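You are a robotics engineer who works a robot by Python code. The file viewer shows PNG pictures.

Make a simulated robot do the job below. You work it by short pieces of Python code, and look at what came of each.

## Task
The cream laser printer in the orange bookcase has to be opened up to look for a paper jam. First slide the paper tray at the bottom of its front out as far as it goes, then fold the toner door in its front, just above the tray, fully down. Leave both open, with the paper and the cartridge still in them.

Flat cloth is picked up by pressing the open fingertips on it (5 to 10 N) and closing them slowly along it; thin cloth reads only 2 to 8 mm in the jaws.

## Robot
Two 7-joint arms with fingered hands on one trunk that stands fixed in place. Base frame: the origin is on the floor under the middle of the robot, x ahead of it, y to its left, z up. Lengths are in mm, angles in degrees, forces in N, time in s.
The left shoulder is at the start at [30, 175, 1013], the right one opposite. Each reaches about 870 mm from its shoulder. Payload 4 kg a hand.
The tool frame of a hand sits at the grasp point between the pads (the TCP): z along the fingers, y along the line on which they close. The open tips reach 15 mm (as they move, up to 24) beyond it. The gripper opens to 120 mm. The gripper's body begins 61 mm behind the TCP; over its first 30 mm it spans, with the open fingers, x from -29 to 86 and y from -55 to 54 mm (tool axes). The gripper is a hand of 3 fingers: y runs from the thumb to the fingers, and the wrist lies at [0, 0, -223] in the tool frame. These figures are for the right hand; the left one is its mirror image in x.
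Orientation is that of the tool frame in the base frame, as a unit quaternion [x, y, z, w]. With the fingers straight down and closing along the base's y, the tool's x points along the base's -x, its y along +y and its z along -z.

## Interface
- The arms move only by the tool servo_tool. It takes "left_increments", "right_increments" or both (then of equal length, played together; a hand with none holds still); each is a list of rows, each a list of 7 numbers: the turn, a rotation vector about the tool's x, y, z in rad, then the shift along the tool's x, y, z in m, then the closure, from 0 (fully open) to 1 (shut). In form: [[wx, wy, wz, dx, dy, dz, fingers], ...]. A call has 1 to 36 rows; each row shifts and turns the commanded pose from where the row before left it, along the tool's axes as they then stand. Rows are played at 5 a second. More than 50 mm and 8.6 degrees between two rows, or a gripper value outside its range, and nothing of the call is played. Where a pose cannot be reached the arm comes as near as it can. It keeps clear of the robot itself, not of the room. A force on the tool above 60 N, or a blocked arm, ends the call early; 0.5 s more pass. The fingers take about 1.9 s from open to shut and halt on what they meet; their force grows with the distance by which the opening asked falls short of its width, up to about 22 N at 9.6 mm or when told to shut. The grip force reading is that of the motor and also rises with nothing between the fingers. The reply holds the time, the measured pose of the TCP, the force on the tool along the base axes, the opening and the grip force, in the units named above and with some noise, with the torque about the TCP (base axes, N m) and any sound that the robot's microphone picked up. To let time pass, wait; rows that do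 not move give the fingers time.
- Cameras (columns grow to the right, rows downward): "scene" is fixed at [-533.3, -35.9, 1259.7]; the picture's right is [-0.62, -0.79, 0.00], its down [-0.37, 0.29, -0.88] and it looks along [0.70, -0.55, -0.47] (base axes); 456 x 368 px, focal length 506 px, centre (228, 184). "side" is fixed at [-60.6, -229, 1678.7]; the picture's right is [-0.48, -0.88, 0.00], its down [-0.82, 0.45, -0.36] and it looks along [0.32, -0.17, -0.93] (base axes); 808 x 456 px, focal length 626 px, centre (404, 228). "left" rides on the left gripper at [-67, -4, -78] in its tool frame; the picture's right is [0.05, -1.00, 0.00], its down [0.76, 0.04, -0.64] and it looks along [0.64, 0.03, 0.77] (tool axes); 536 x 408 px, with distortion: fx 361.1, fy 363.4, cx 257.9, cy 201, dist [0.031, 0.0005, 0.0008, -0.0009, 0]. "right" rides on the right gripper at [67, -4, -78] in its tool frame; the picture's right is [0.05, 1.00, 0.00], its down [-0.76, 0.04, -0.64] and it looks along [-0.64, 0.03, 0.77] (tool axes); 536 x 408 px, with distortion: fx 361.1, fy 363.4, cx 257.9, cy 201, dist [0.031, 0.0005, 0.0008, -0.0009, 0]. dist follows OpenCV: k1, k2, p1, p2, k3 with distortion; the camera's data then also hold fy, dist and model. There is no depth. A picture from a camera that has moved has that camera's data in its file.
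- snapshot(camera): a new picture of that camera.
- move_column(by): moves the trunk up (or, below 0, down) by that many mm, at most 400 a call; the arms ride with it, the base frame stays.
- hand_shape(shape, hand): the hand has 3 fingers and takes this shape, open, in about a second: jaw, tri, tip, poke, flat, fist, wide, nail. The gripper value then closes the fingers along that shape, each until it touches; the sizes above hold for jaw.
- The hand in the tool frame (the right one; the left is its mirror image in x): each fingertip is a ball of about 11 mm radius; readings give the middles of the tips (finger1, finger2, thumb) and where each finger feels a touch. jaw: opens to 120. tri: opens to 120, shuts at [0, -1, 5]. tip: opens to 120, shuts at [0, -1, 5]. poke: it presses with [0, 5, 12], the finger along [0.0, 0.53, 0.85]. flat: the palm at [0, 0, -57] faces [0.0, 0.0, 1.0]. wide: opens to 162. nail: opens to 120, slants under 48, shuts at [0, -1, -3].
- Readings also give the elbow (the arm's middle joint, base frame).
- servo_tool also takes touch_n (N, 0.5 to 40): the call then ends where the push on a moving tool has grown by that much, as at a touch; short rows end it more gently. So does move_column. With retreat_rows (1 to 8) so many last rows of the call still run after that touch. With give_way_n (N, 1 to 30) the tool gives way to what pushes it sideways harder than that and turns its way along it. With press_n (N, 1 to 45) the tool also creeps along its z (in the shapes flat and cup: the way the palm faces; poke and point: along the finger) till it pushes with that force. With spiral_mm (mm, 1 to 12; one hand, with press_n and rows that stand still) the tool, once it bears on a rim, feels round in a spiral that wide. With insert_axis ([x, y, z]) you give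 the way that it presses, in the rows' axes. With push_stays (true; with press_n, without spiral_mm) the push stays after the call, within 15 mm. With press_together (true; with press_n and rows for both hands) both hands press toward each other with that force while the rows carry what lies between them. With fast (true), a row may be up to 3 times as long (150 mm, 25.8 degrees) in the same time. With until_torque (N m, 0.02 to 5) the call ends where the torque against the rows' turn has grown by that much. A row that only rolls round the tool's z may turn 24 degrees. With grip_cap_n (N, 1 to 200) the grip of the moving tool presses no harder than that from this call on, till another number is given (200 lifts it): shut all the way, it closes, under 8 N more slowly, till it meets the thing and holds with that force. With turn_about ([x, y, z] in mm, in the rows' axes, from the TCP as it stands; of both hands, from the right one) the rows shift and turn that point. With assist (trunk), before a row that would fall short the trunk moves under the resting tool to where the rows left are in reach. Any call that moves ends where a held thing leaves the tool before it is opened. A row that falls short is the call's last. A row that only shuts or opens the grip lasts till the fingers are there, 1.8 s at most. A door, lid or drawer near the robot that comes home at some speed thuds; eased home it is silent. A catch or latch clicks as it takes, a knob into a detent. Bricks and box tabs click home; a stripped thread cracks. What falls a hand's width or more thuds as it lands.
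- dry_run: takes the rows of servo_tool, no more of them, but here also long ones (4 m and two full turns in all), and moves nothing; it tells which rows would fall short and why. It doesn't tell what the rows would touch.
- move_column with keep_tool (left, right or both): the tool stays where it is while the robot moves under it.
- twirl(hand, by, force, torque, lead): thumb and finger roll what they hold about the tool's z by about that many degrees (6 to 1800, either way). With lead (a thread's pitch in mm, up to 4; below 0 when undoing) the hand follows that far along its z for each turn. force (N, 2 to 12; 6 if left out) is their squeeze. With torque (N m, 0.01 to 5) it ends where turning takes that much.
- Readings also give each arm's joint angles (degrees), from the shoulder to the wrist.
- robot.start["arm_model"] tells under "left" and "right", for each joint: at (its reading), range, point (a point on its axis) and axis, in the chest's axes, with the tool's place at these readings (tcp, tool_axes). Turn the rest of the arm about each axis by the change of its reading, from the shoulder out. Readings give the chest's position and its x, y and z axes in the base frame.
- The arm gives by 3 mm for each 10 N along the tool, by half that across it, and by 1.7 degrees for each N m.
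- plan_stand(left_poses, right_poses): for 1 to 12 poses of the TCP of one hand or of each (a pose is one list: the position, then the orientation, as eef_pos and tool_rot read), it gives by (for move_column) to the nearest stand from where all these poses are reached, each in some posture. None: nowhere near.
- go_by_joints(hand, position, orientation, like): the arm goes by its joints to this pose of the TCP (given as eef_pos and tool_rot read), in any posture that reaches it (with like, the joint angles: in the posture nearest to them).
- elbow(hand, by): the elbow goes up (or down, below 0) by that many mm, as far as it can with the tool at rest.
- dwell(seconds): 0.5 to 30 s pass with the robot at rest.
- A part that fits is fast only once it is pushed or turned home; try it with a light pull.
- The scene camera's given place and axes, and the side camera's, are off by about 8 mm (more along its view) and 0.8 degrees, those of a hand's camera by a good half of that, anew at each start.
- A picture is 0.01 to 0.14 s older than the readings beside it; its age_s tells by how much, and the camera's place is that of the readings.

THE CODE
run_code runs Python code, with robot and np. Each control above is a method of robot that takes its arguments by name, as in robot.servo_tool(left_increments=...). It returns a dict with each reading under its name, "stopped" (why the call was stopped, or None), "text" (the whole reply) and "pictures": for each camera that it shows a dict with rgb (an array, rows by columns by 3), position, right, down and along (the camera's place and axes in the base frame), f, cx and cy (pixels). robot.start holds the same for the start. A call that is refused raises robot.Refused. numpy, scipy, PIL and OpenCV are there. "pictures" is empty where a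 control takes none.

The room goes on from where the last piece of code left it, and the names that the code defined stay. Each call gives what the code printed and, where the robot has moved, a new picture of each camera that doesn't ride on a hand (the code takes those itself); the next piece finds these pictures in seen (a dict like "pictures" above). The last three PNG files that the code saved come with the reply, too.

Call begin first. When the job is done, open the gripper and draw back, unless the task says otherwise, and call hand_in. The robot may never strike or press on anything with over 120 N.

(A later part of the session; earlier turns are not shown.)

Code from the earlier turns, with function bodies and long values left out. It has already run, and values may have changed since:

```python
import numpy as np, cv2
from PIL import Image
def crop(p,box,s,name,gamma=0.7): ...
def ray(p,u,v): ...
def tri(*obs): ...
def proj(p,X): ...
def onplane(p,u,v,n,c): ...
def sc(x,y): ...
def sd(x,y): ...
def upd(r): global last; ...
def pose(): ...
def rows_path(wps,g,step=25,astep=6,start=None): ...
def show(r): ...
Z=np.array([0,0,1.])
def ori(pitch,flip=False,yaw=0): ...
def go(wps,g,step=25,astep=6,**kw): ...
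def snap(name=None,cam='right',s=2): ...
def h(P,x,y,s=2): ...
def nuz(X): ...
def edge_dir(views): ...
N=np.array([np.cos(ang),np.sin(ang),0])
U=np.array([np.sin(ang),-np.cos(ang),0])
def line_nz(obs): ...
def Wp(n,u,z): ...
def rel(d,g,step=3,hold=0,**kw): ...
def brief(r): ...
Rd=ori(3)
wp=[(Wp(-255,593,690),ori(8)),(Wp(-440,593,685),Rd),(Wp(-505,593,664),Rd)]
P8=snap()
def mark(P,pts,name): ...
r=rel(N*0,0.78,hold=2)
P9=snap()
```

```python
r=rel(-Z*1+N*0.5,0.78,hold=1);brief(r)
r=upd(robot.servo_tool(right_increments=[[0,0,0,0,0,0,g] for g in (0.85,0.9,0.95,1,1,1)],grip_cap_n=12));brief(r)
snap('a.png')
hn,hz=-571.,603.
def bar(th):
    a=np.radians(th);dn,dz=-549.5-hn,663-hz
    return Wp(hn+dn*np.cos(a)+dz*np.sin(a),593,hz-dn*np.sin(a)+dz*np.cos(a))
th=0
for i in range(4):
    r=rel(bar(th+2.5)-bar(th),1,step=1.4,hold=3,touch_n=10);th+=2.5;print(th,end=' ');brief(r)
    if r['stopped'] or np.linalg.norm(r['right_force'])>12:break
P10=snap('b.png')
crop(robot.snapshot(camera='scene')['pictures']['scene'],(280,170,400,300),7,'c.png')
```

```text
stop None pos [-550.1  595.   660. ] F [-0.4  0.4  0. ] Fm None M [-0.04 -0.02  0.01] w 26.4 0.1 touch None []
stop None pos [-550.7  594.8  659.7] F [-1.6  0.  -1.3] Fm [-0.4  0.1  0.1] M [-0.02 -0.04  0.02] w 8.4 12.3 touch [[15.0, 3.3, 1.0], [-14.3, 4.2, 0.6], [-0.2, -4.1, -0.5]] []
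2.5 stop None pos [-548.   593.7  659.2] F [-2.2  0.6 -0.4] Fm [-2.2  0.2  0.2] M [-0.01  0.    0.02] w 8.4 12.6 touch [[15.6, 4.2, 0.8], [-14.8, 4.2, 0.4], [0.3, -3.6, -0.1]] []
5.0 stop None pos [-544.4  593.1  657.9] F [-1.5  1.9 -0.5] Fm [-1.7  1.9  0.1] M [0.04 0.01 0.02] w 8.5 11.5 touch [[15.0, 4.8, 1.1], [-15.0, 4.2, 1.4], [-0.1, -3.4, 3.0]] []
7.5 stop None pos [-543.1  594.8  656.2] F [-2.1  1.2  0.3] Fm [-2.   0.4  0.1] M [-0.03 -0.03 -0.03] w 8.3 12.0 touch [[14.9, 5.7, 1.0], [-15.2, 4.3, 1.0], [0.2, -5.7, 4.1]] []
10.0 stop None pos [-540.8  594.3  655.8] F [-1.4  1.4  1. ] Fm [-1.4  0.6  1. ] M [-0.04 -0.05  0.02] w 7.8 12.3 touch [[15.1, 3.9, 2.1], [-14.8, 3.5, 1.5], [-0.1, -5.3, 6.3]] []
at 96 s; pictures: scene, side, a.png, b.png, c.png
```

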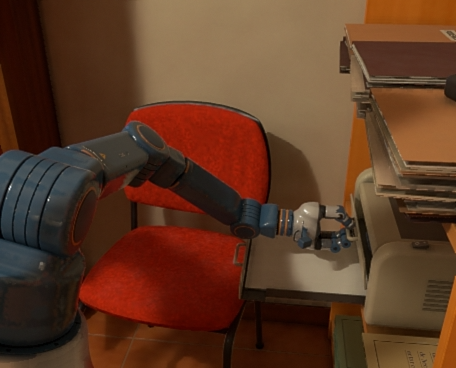

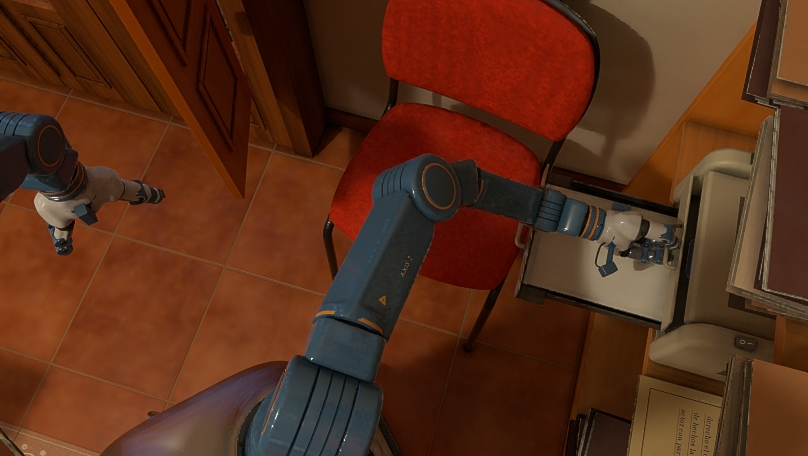

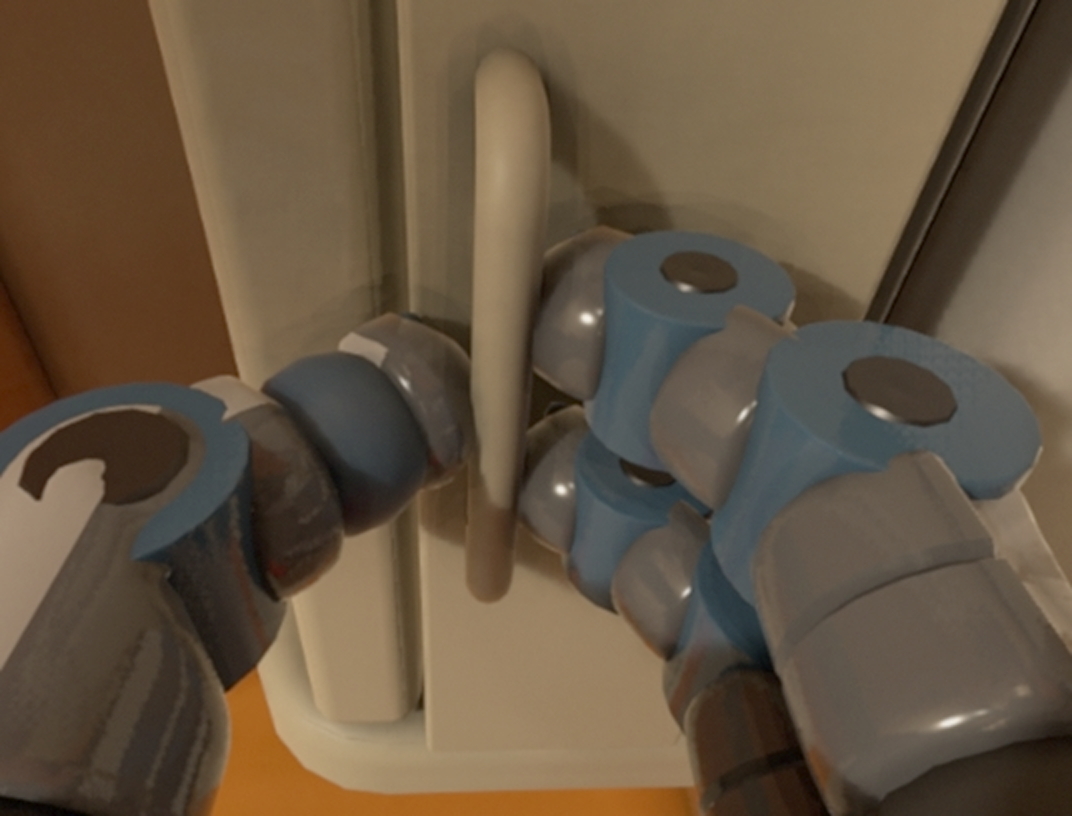

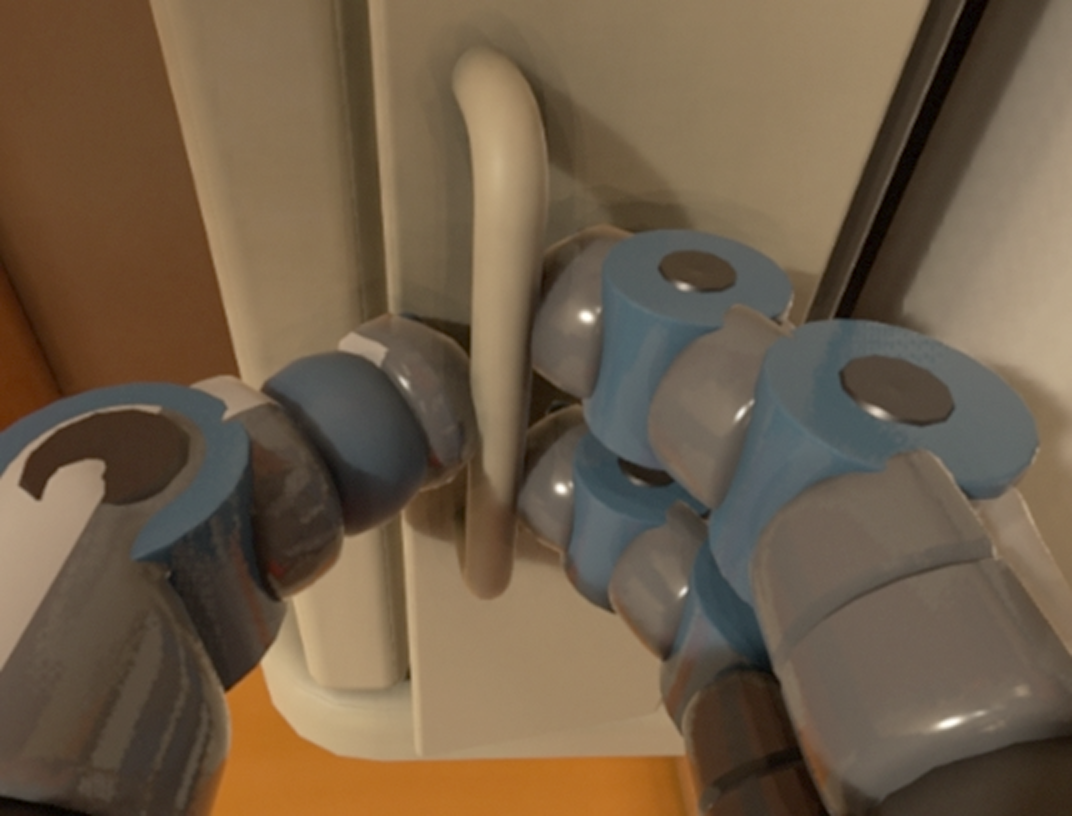

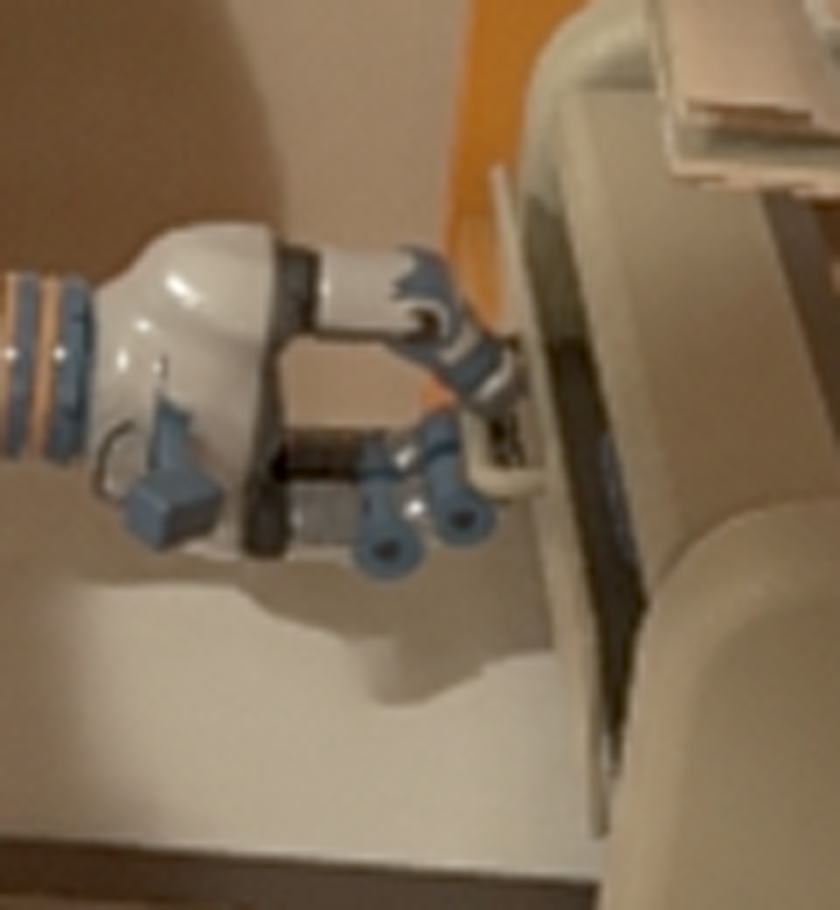

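```python
for i in range(7):
    fm=nuz(r['right_mean force']) if r.get('right_mean force') else np.zeros(3)
    a=np.radians(th+20);rad=N*np.sin(a)+Z*np.cos(a);fr=fm[0]*np.sin(a)+fm[2]*np.cos(a)
    r=rel(bar(th+2.5)-bar(th)+rad*np.clip(fr*0.12,-.7,.7)+U*np.clip(fm[1]*0.1,-.5,.5),1,step=1.4,hold=3,touch_n=8);th+=2.5;print(th,end=' ');brief(r)
    if r['stopped'] or np.linalg.norm(r['right_force'])>9 or r['right_gripper_width']<3:break
P11=snap('b.png')
crop(robot.snapshot(camera='scene')['pictures']['scene'],(280,170,400,300),7,'c.png')
```

```text
12.5 stop None pos [-537.1  594.5  655.3] F [-1.6  1.1  1.6] Fm [-1.5  0.7  2.4] M [-0.01 -0.07 -0.02] w 7.4 12.2 touch [[15.5, 3.7, 1.9], [-14.9, 4.3, 1.9], [1.4, -6.8, 7.0]] []
15.0 stop None pos [-534.8  594.6  653.5] F [-1.3  0.8  3.3] Fm [-1.   1.2  2.4] M [-0.02 -0.13 -0.03] w 7.3 11.7 touch [[15.1, 3.7, 2.3], [-15.2, 3.5, 1.6], [0.9, -7.1, 7.1]] []
17.5 stop None pos [-533.9  595.   653.9] F [0.  1.7 2.7] Fm [-1.5  0.8  3. ] M [ 0.04 -0.08  0.01] w 7.3 11.9 touch [[15.1, 3.7, 2.1], [-14.3, 3.7, 1.4], [1.5, -6.7, 6.3]] []
20.0 stop None pos [-529.8  593.8  650.7] F [0.  1.1 2.1] Fm [-0.8  0.7  2.2] M [-0.03 -0.1  -0.03] w 7.7 12.0 touch [[15.0, 4.1, 3.2], [-15.4, 3.6, 2.2], [0.8, -7.5, 7.8]] []
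22.5 stop None pos [-527.9  593.8  648.7] F [-0.  -0.3  2.2] Fm [-1.   0.3  2.4] M [-0.01 -0.11 -0.01] w 8.1 12.0 touch [[14.7, 3.9, 3.0], [-15.0, 3.2, 3.1], [1.6, -7.8, 7.0]] []
25.0 stop None pos [-525.6  594.3  647.6] F [-1.1 -1.3  2.6] Fm [-0.4 -0.1  2.2] M [-0.02 -0.08  0.02] w 7.3 11.9 touch [[15.1, 3.4, 2.5], [-15.5, 3.4, 3.7], [1.4, -8.0, 6.7]] []
27.5 stop None pos [-523.1  595.   646.5] F [-0.9 -0.4  2.3] Fm [-0.7  0.   2. ] M [-0.02 -0.08  0.02] w 7.3 11.9 touch [[14.9, 3.3, 2.4], [-15.5, 3.1, 2.8], [1.0, -8.8, 7.8]] []
at 104 s; pictures: scene, side, b.png, c.png
```

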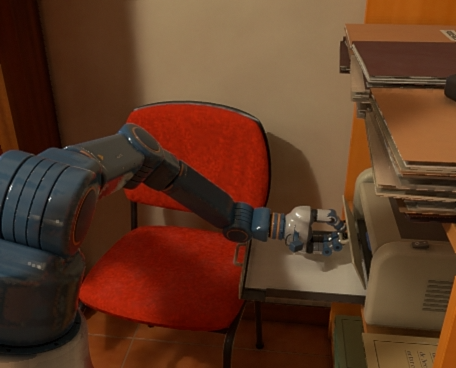

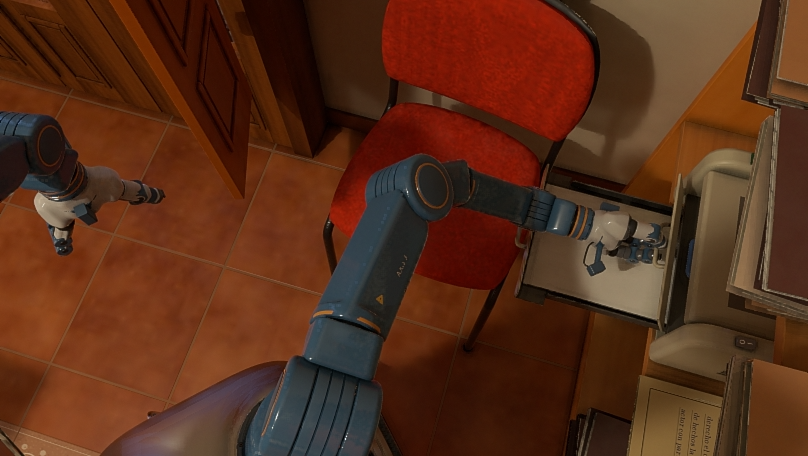

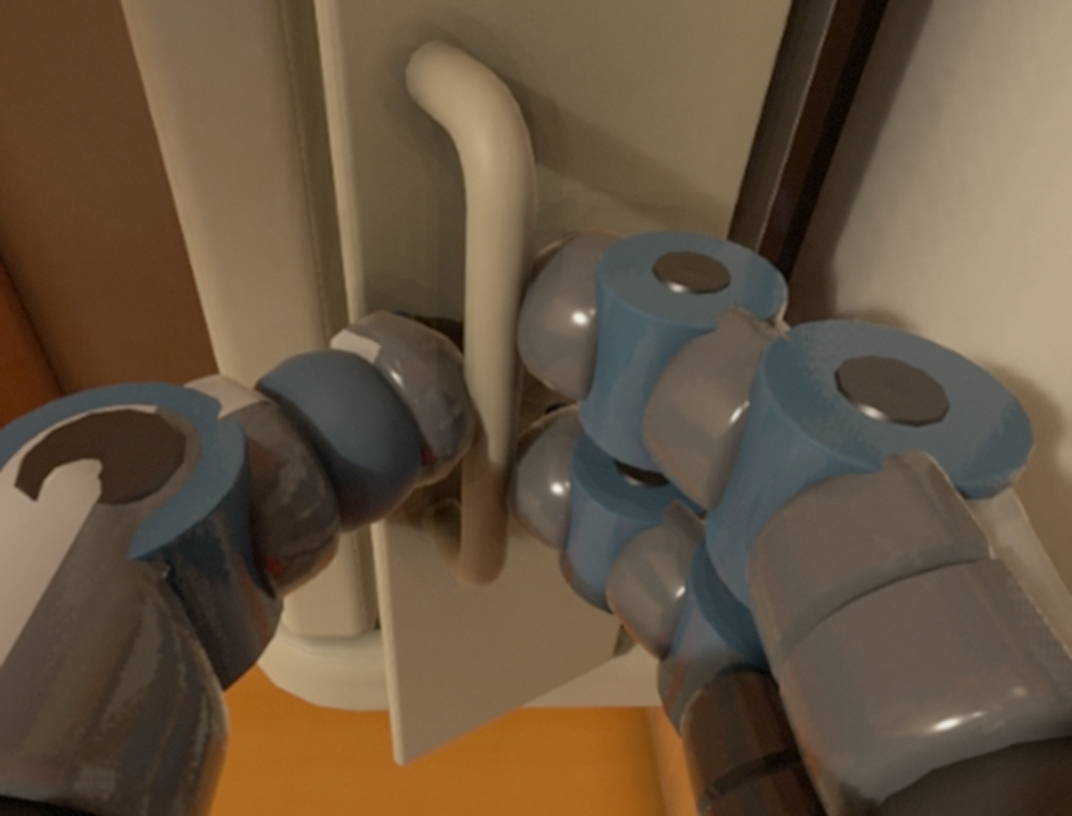

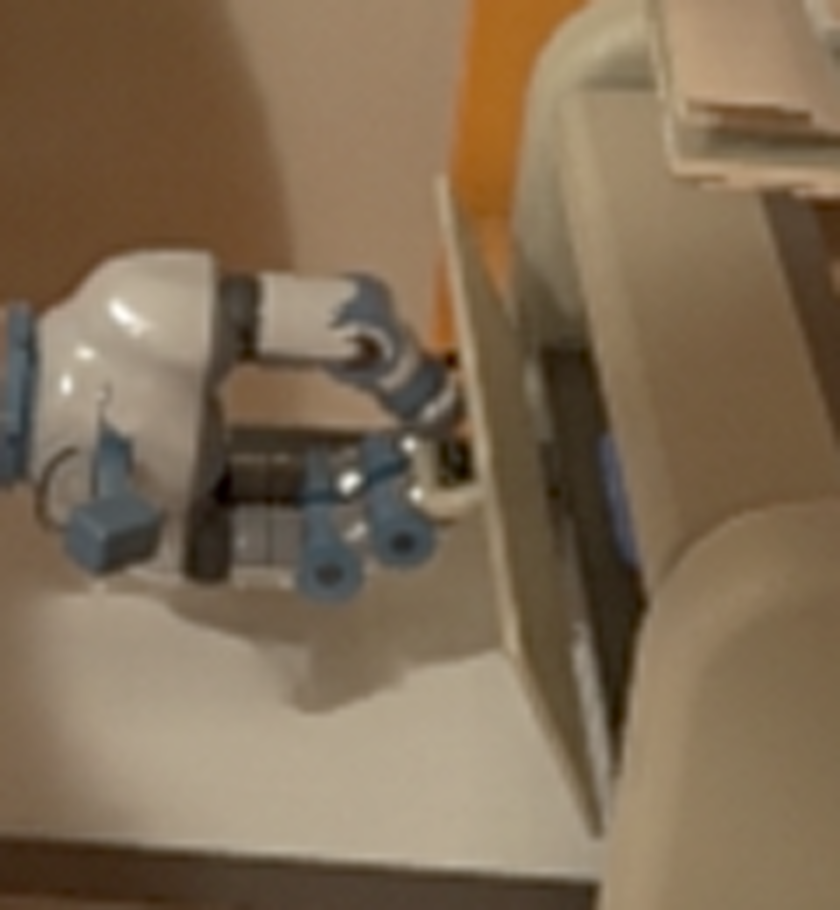

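```python
for i in range(3):
    fm=nuz(r['right_mean force']) if r.get('right_mean force') else np.zeros(3)
    a=np.radians(th+20);rad=N*np.sin(a)+Z*np.cos(a);fr=fm[0]*np.sin(a)+fm[2]*np.cos(a)
    r=rel(bar(th+2.5)-bar(th)+rad*np.clip(fr*0.12,-.7,.7)+U*np.clip(fm[1]*0.1,-.5,.5),1,step=1.4,hold=3,touch_n=6);th+=2.5;print(th,end=' ');brief(r)
    if r['stopped'] or np.linalg.norm(r['right_force'])>7 or r['right_gripper_width']<3:break
snap('a.png')
r=upd(robot.servo_tool(right_increments=[[0,0,0,0,0,0,g] for g in (0.95,0.92,0.89,0.86,0.86,0.86,0.86)]));brief(r)
P12=snap('b.png')
crop(robot.snapshot(camera='scene')['pictures']['scene'],(280,170,400,300),7,'c.png')
```

```text
30.0 stop None pos [-522.7  594.5  643.2] F [0.7 0.1 3.5] Fm [0.4 0.1 3. ] M [-0.01 -0.12  0.03] w 7.3 12.2 touch [[14.6, 3.3, 4.4], [-15.5, 3.1, 2.8], [0.3, -8.1, 7.4]] []
32.5 stop None pos [-518.8  594.   642.4] F [ 1.  -1.4  3.1] Fm [ 0.6 -0.4  3.3] M [ 0.01 -0.13 -0.02] w 7.0 11.8 touch [[15.4, 1.8, 3.5], [-16.2, 2.1, 3.5], [0.3, -11.0, 6.3]] []
35.0 stop None pos [-518.7  594.6  640.9] F [ 1.3 -0.6  4.9] Fm [ 1.3 -0.6  4.4] M [-0.04 -0.09 -0.01] w 7.0 12.2 touch [[14.3, 2.6, 4.2], [-15.2, 1.5, 3.8], [0.1, -11.2, 6.4]] []
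stop None pos [-518.3  594.8  640.4] F [ 0.8  0.1 -0.5] Fm [0.5 0.  0.2] M [ 0.01  0.03 -0.04] w 16.0 0.1 touch [None, None, [4.1, -19.9, 16.7]] []
at 111 s; pictures: scene, side, a.png, b.png, c.png
```

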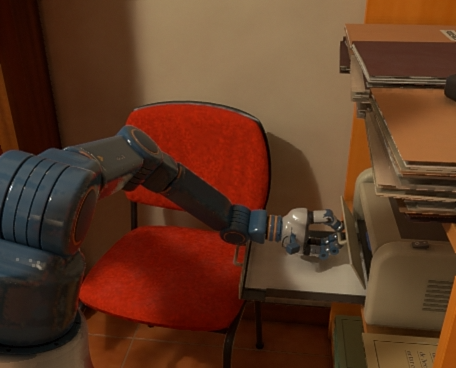

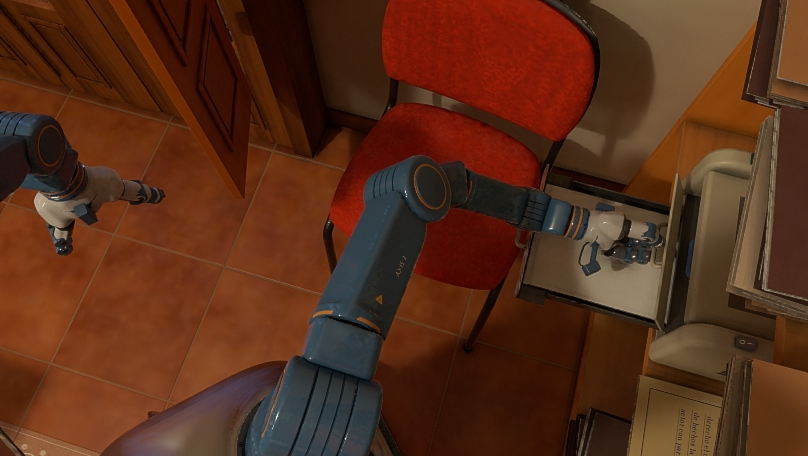

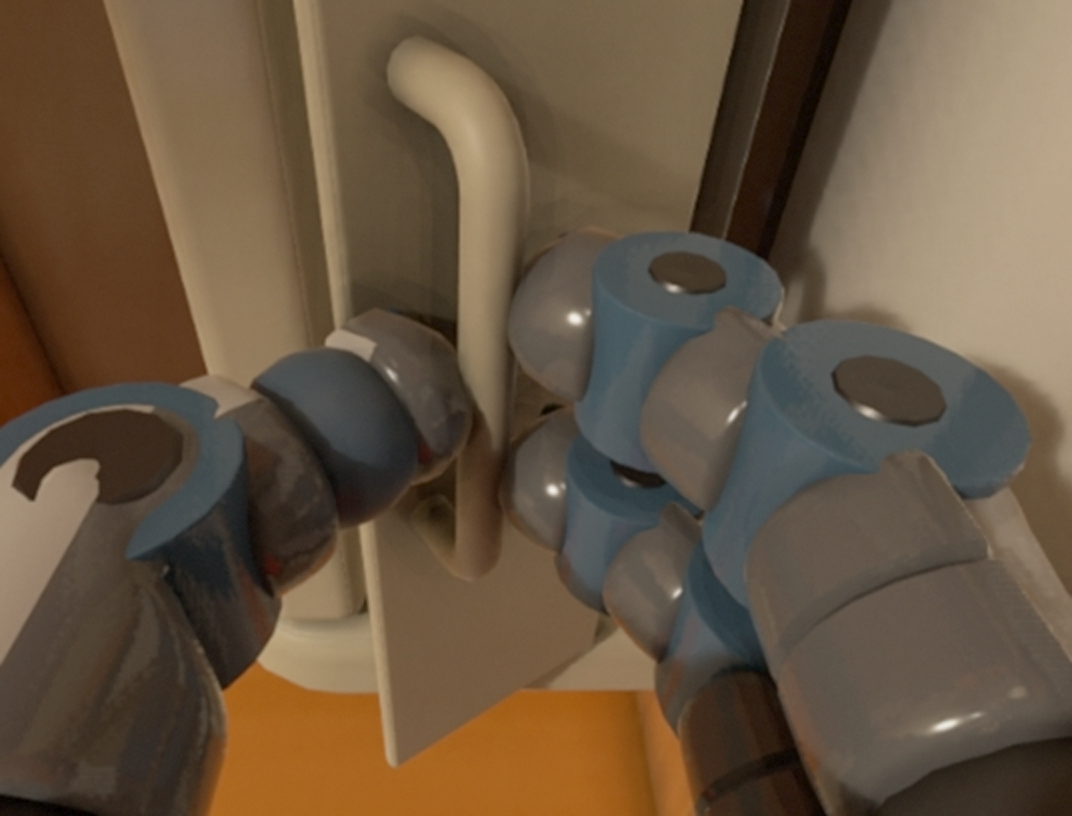

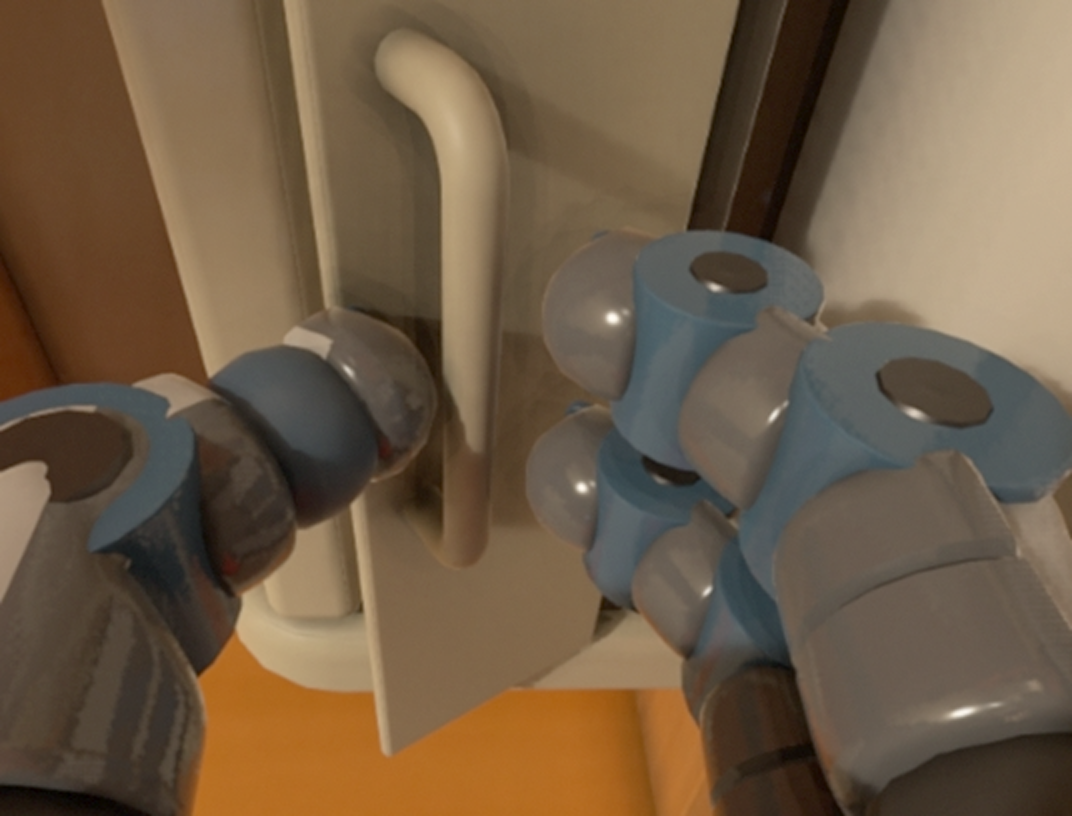

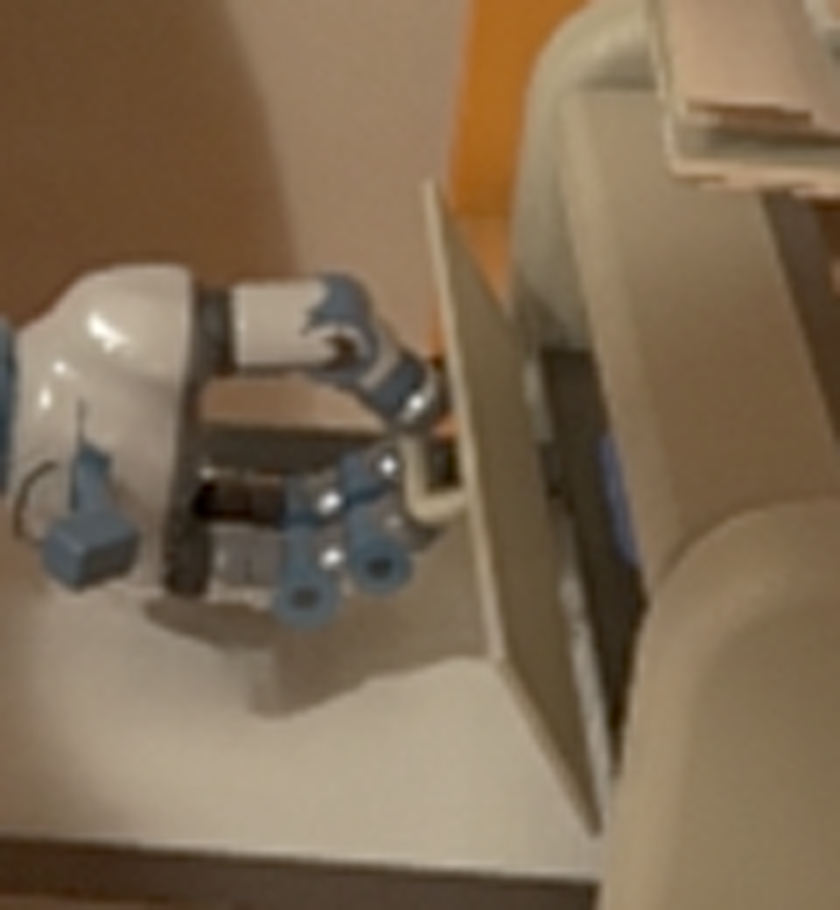

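```python
r=rel(N*6,0.86,step=1,hold=4);brief(r)
snap('a.png')
r=rel(N*8,0.86,step=1,hold=4);brief(r)
P13=snap('b.png')
crop(robot.snapshot(camera='scene')['pictures']['scene'],(280,170,400,300),7,'c.png')
```

```text
stop None pos [-513.2  594.8  638.6] F [-0.1  0.6  0. ] Fm [ 0.1 -0.  -0. ] M [ 0.01 -0.04 -0.02] w 15.7 0.1 touch None []
stop None pos [-504.6  594.1  639.1] F [-0.1 -0.7 -0.2] Fm [ 0.1 -0.   0.1] M [-0.01  0.01  0.  ] w 15.8 0.0 touch None []
at 115 s; pictures: scene, side, a.png, b.png, c.png
```

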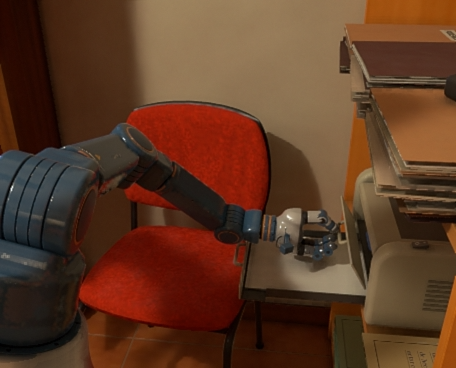

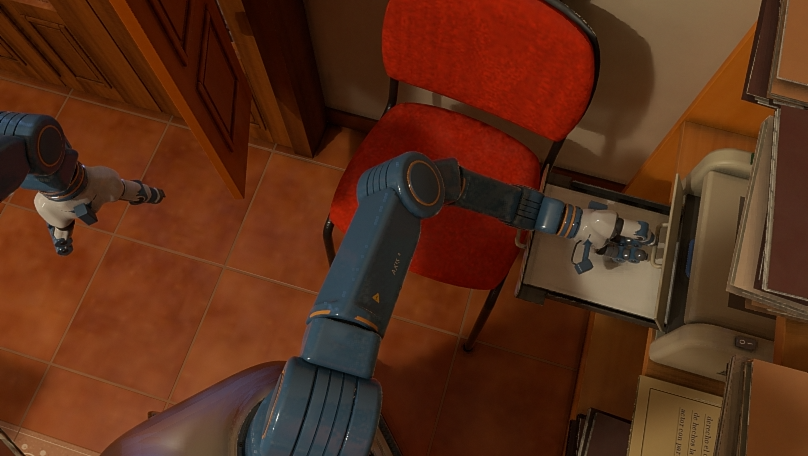

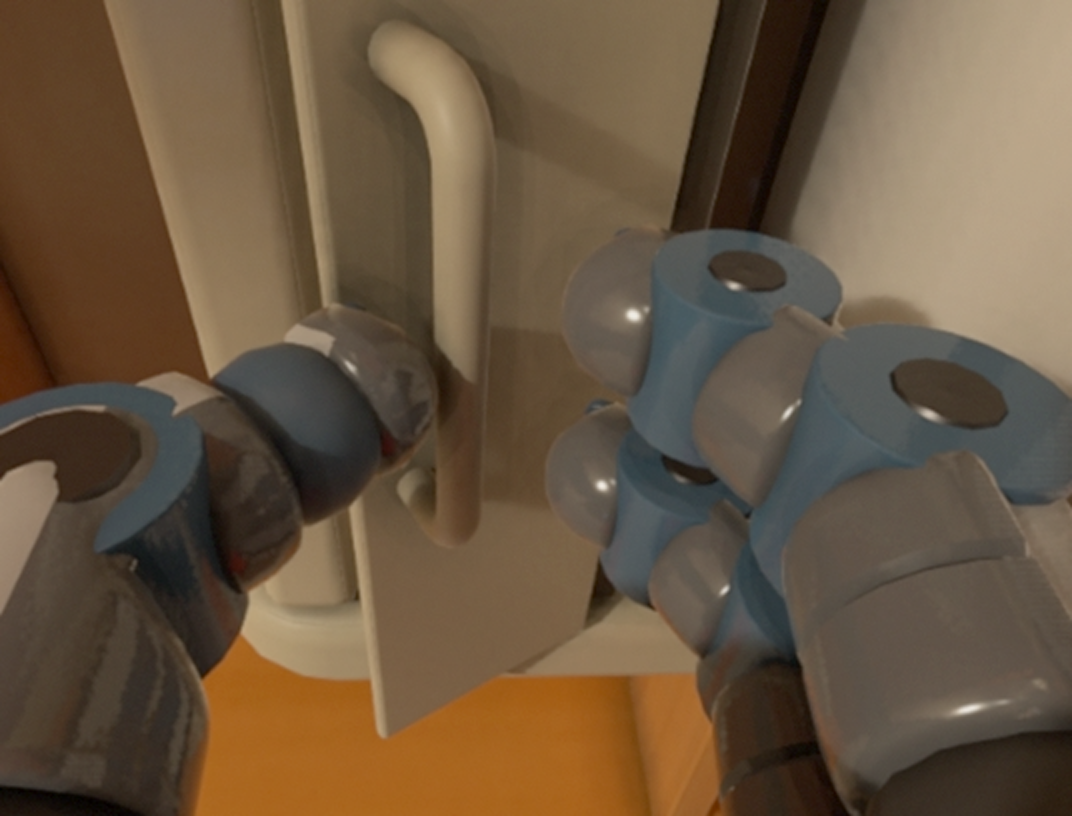

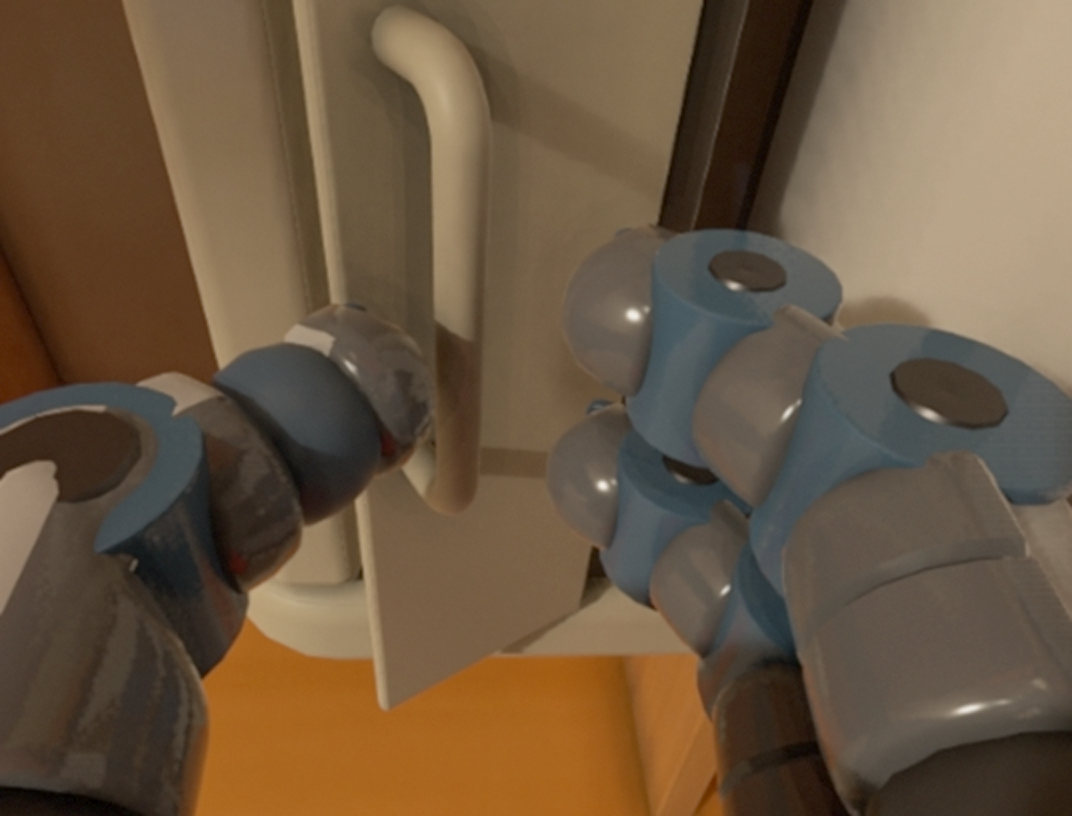

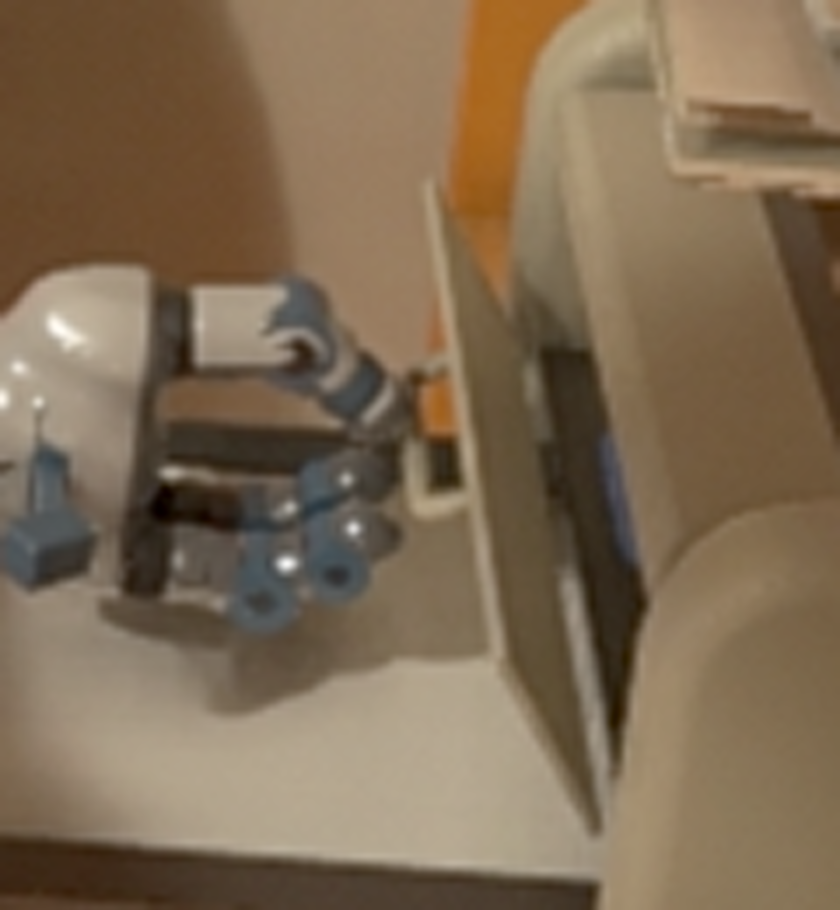

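```python
r=rel(N*25+Z*2,0.86,step=4);brief(r)
r=go([(Wp(-450,593,690),ori(15)),(Wp(-450,593,730),ori(40))],0.86,step=10,astep=4);brief(r)
r=upd(robot.hand_shape(shape='poke',hand='right'));show(r)
P14=snap('b.png')
crop(robot.snapshot(camera='scene')['pictures']['scene'],(240,120,400,300),5,'c.png')
```

```text
stop None pos [-478.4  595.   641.2] F [-0.1  0.4 -1.2] Fm None M [-0.04  0.    0.  ] w 15.8 0.0 touch None []
stop None pos [-450.4  592.8  729.9] F [-0.4  0.4 -0.1] Fm None M [ 0.01 -0.01 -0.03] w 15.8 0.2 touch None []
stop None | t 121.6
   right_eef_pos [101.0, -737.8, 729.8]
   right_tool_rot [0.347, 0.837, -0.392, -0.161]
   right_force [0.2, -0.5, 0.0]
   right_moment [-0.03, 0.04, 0.04]
   right_gripper_width 0.0
   right_grasp_force 0.0
   right_fingertips [[14.7, 25.3, -14.6], [-14.8, 26.7, -15.1], [0.7, 0.3, 1.1]]
   right_joint angles [34.1, 45.0, -48.3, 94.9, -58.8, 28.3, -52.2]
   right_elbow [222.5, -405.8, 1096.8]
   chest position [-0.1, -0.4, 947.0]
  > trunk travel left (down, up): [-10.0, 530.0]
at 122 s; pictures: scene, side, b.png, c.png
```

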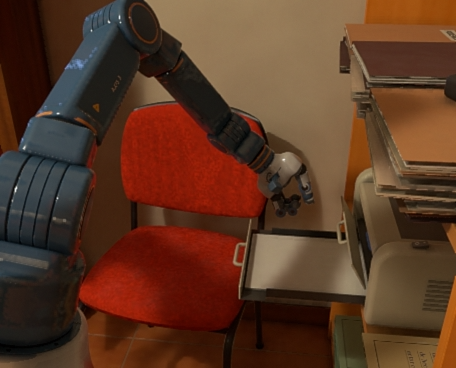

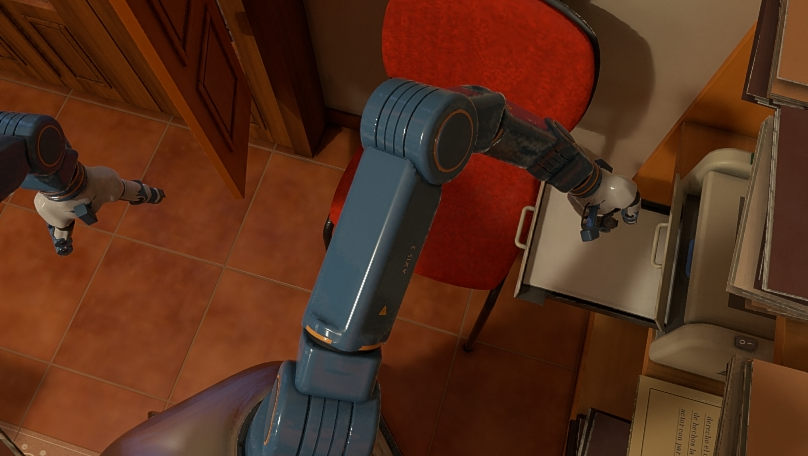

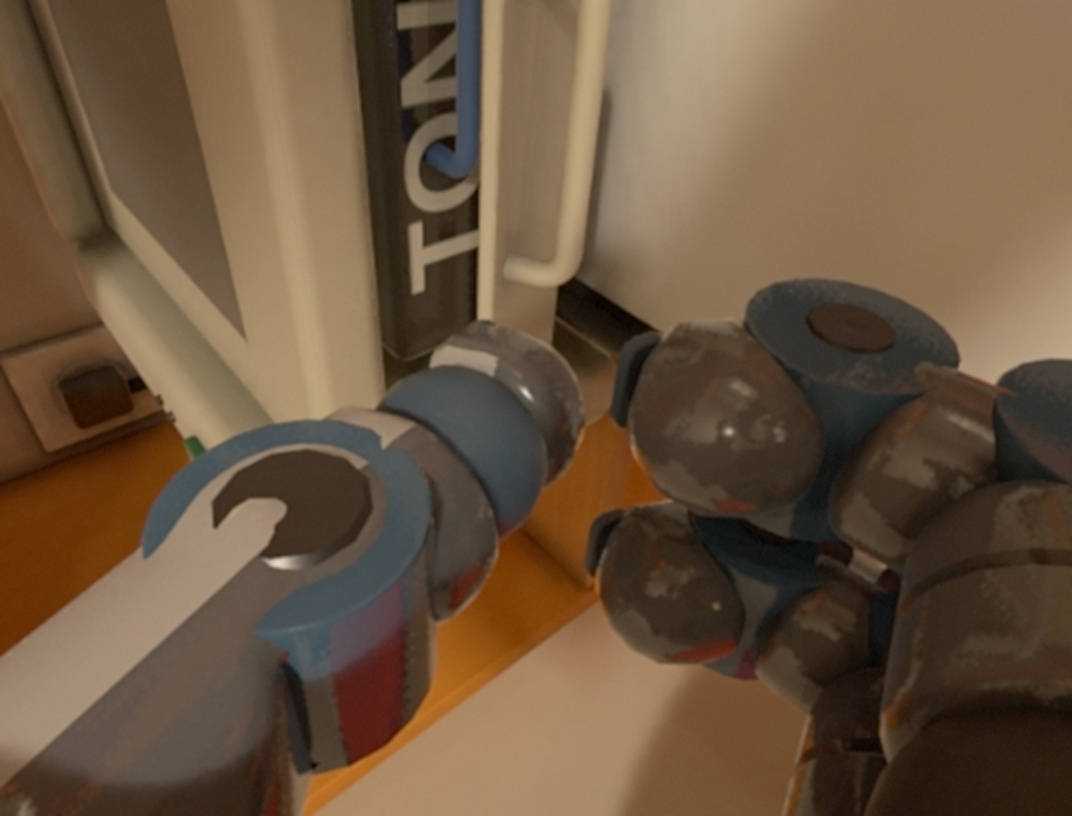

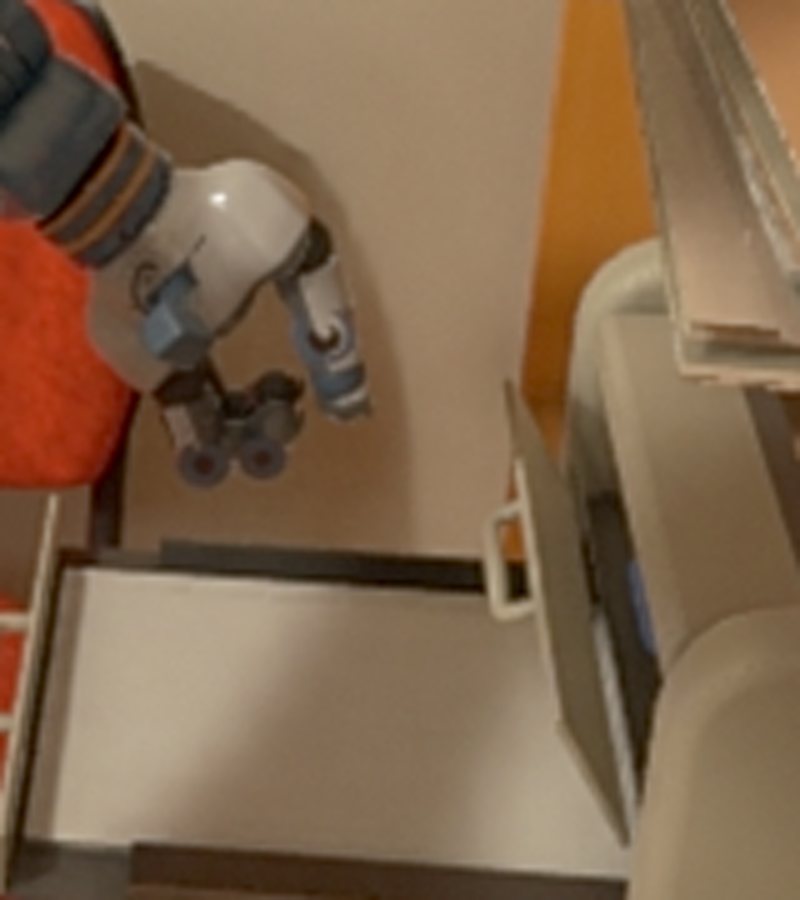

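```python
for P,a,b in [(P9,(438,748),(682,742)),(P11,(403,763),(614,657)),(P12,(389,753),(592,645)),(P13,(388,708),(580,608))]:
    A=nuz(onplane(*h(P,*a),U,731));B=nuz(onplane(*h(P,*b),U,731));d=A-B
    print(A,B,'len',np.hypot(d[0],d[2]).round(1),'ang',np.degrees(np.arctan2(d[0],d[2])).round(1))
print('top edge',line_nz([h(P14,492,150),h(P13,322,200)]))
print('bar',line_nz([h(P14,583,130),h(P13,460,250)]))
def thumb(t,rho=64,d=12.5):
    a=np.radians(t);return Wp(hn+rho*np.sin(a)-d*np.cos(a),600,hz+rho*np.cos(a)+d*np.sin(a))
def pit(t):return np.interp(t,[25,90],[55,72])
wp=[(Wp(-530,600,715),ori(55)),(Wp(-552,600,690),ori(55))]+[(thumb(t),ori(pit(t))) for t in (28,40,55,70,90)]
for p,R in wp:print(nuz(p))
print(robot.dry_run(right_increments=rows_path(wp,0,step=30))['text'])
for nm,a,b in [('paper far corner',(345,27),(None,None))]:pass
print('papers',nuz(tri(sc(432,275),sd(630,715))[0]))
print('papers far edge at z 813',nuz(onplane(*sd(765,55),Z,813)))
```

```text
[-565.8  731.   673.9] [-566.   731.   604.8] len 69.1 ang 0.2
[-536.4  731.   667. ] [-566.8  731.   603.8] len 70.1 ang 25.7
[-531.3  731.   665.7] [-562.9  731.   605.7] len 67.8 ang 27.8
[-532.5  731.   665.1] [-564.8  731.   604.8] len 68.4 ang 28.2
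top edge (array([-535.2,  668.1]), array([0., 0.]))
bar (array([-525. ,  646.4]), array([-0.,  0.]))
[-530.  600.  715.]
[-552.  600.  690.]
[-552.   600.   665.4]
[-539.4  600.   660.1]
[-525.7  600.   649.9]
[-515.1  600.   636.6]
[-507.   600.   615.5]
every row is in reach
right fingertips at the last pose, as now bent (base frame): [[74.0, -751.0, 622.0], [96.0, -772.0, 622.0], [64.0, -782.0, 614.0]]
papers [-576.1  482.6  813.6]
papers far edge at z 813 [-602.7  772.4  813. ]
at 122 s; pictures: scene, side
```

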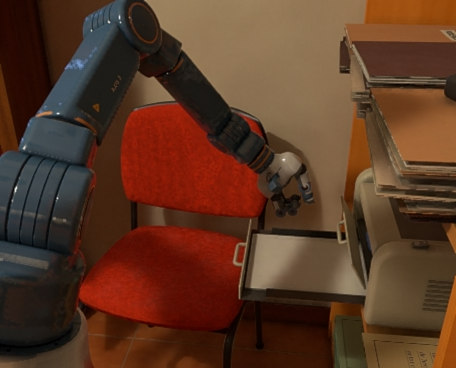

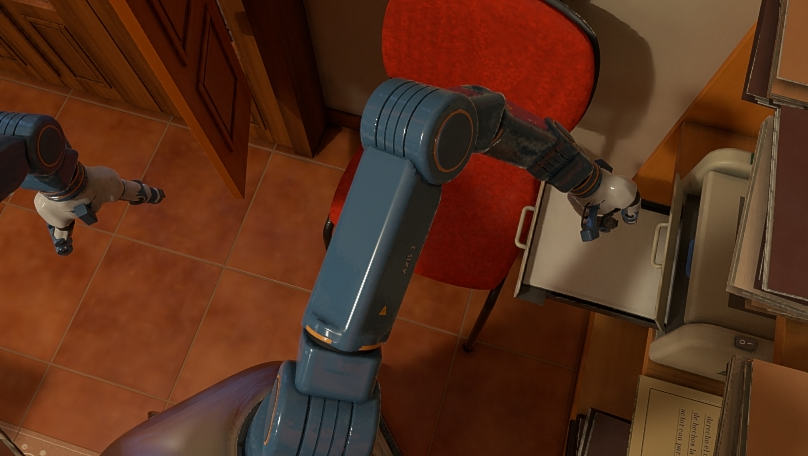

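```python
hn,hz=-569.5,605.
r=go([(Wp(-520,600,720),ori(55))],0,step=10,astep=3);brief(r)
r=go([(Wp(-551,600,700),ori(55))],0,step=5,touch_n=2.5);brief(r)
snap('a.png')
if not r['stopped']:
    r=go([(Wp(-551,600,668),ori(55))],0,step=3,touch_n=2.5);brief(r)
P15=snap('b.png')
crop(robot.snapshot(camera='scene')['pictures']['scene'],(260,110,400,300),6,'c.png')
```

```text
stop None pos [-521.2  599.   720.5] F [ 0.1 -0.1 -0.9] Fm None M [ 0.02 -0.02  0.02] w 0.0 0.1 touch None []
stop None pos [-549.   599.5  700.4] F [-0.2 -0.4 -0.8] Fm None M [-0.   -0.01  0.01] w 0.0 0.0 touch None []
stop None pos [-551.7  599.8  667.3] F [-0.4  0.5  0.4] Fm None M [-0.01 -0.01 -0.01] w 0.0 0.1 touch None []
at 129 s; pictures: scene, side, a.png, b.png, c.png
```

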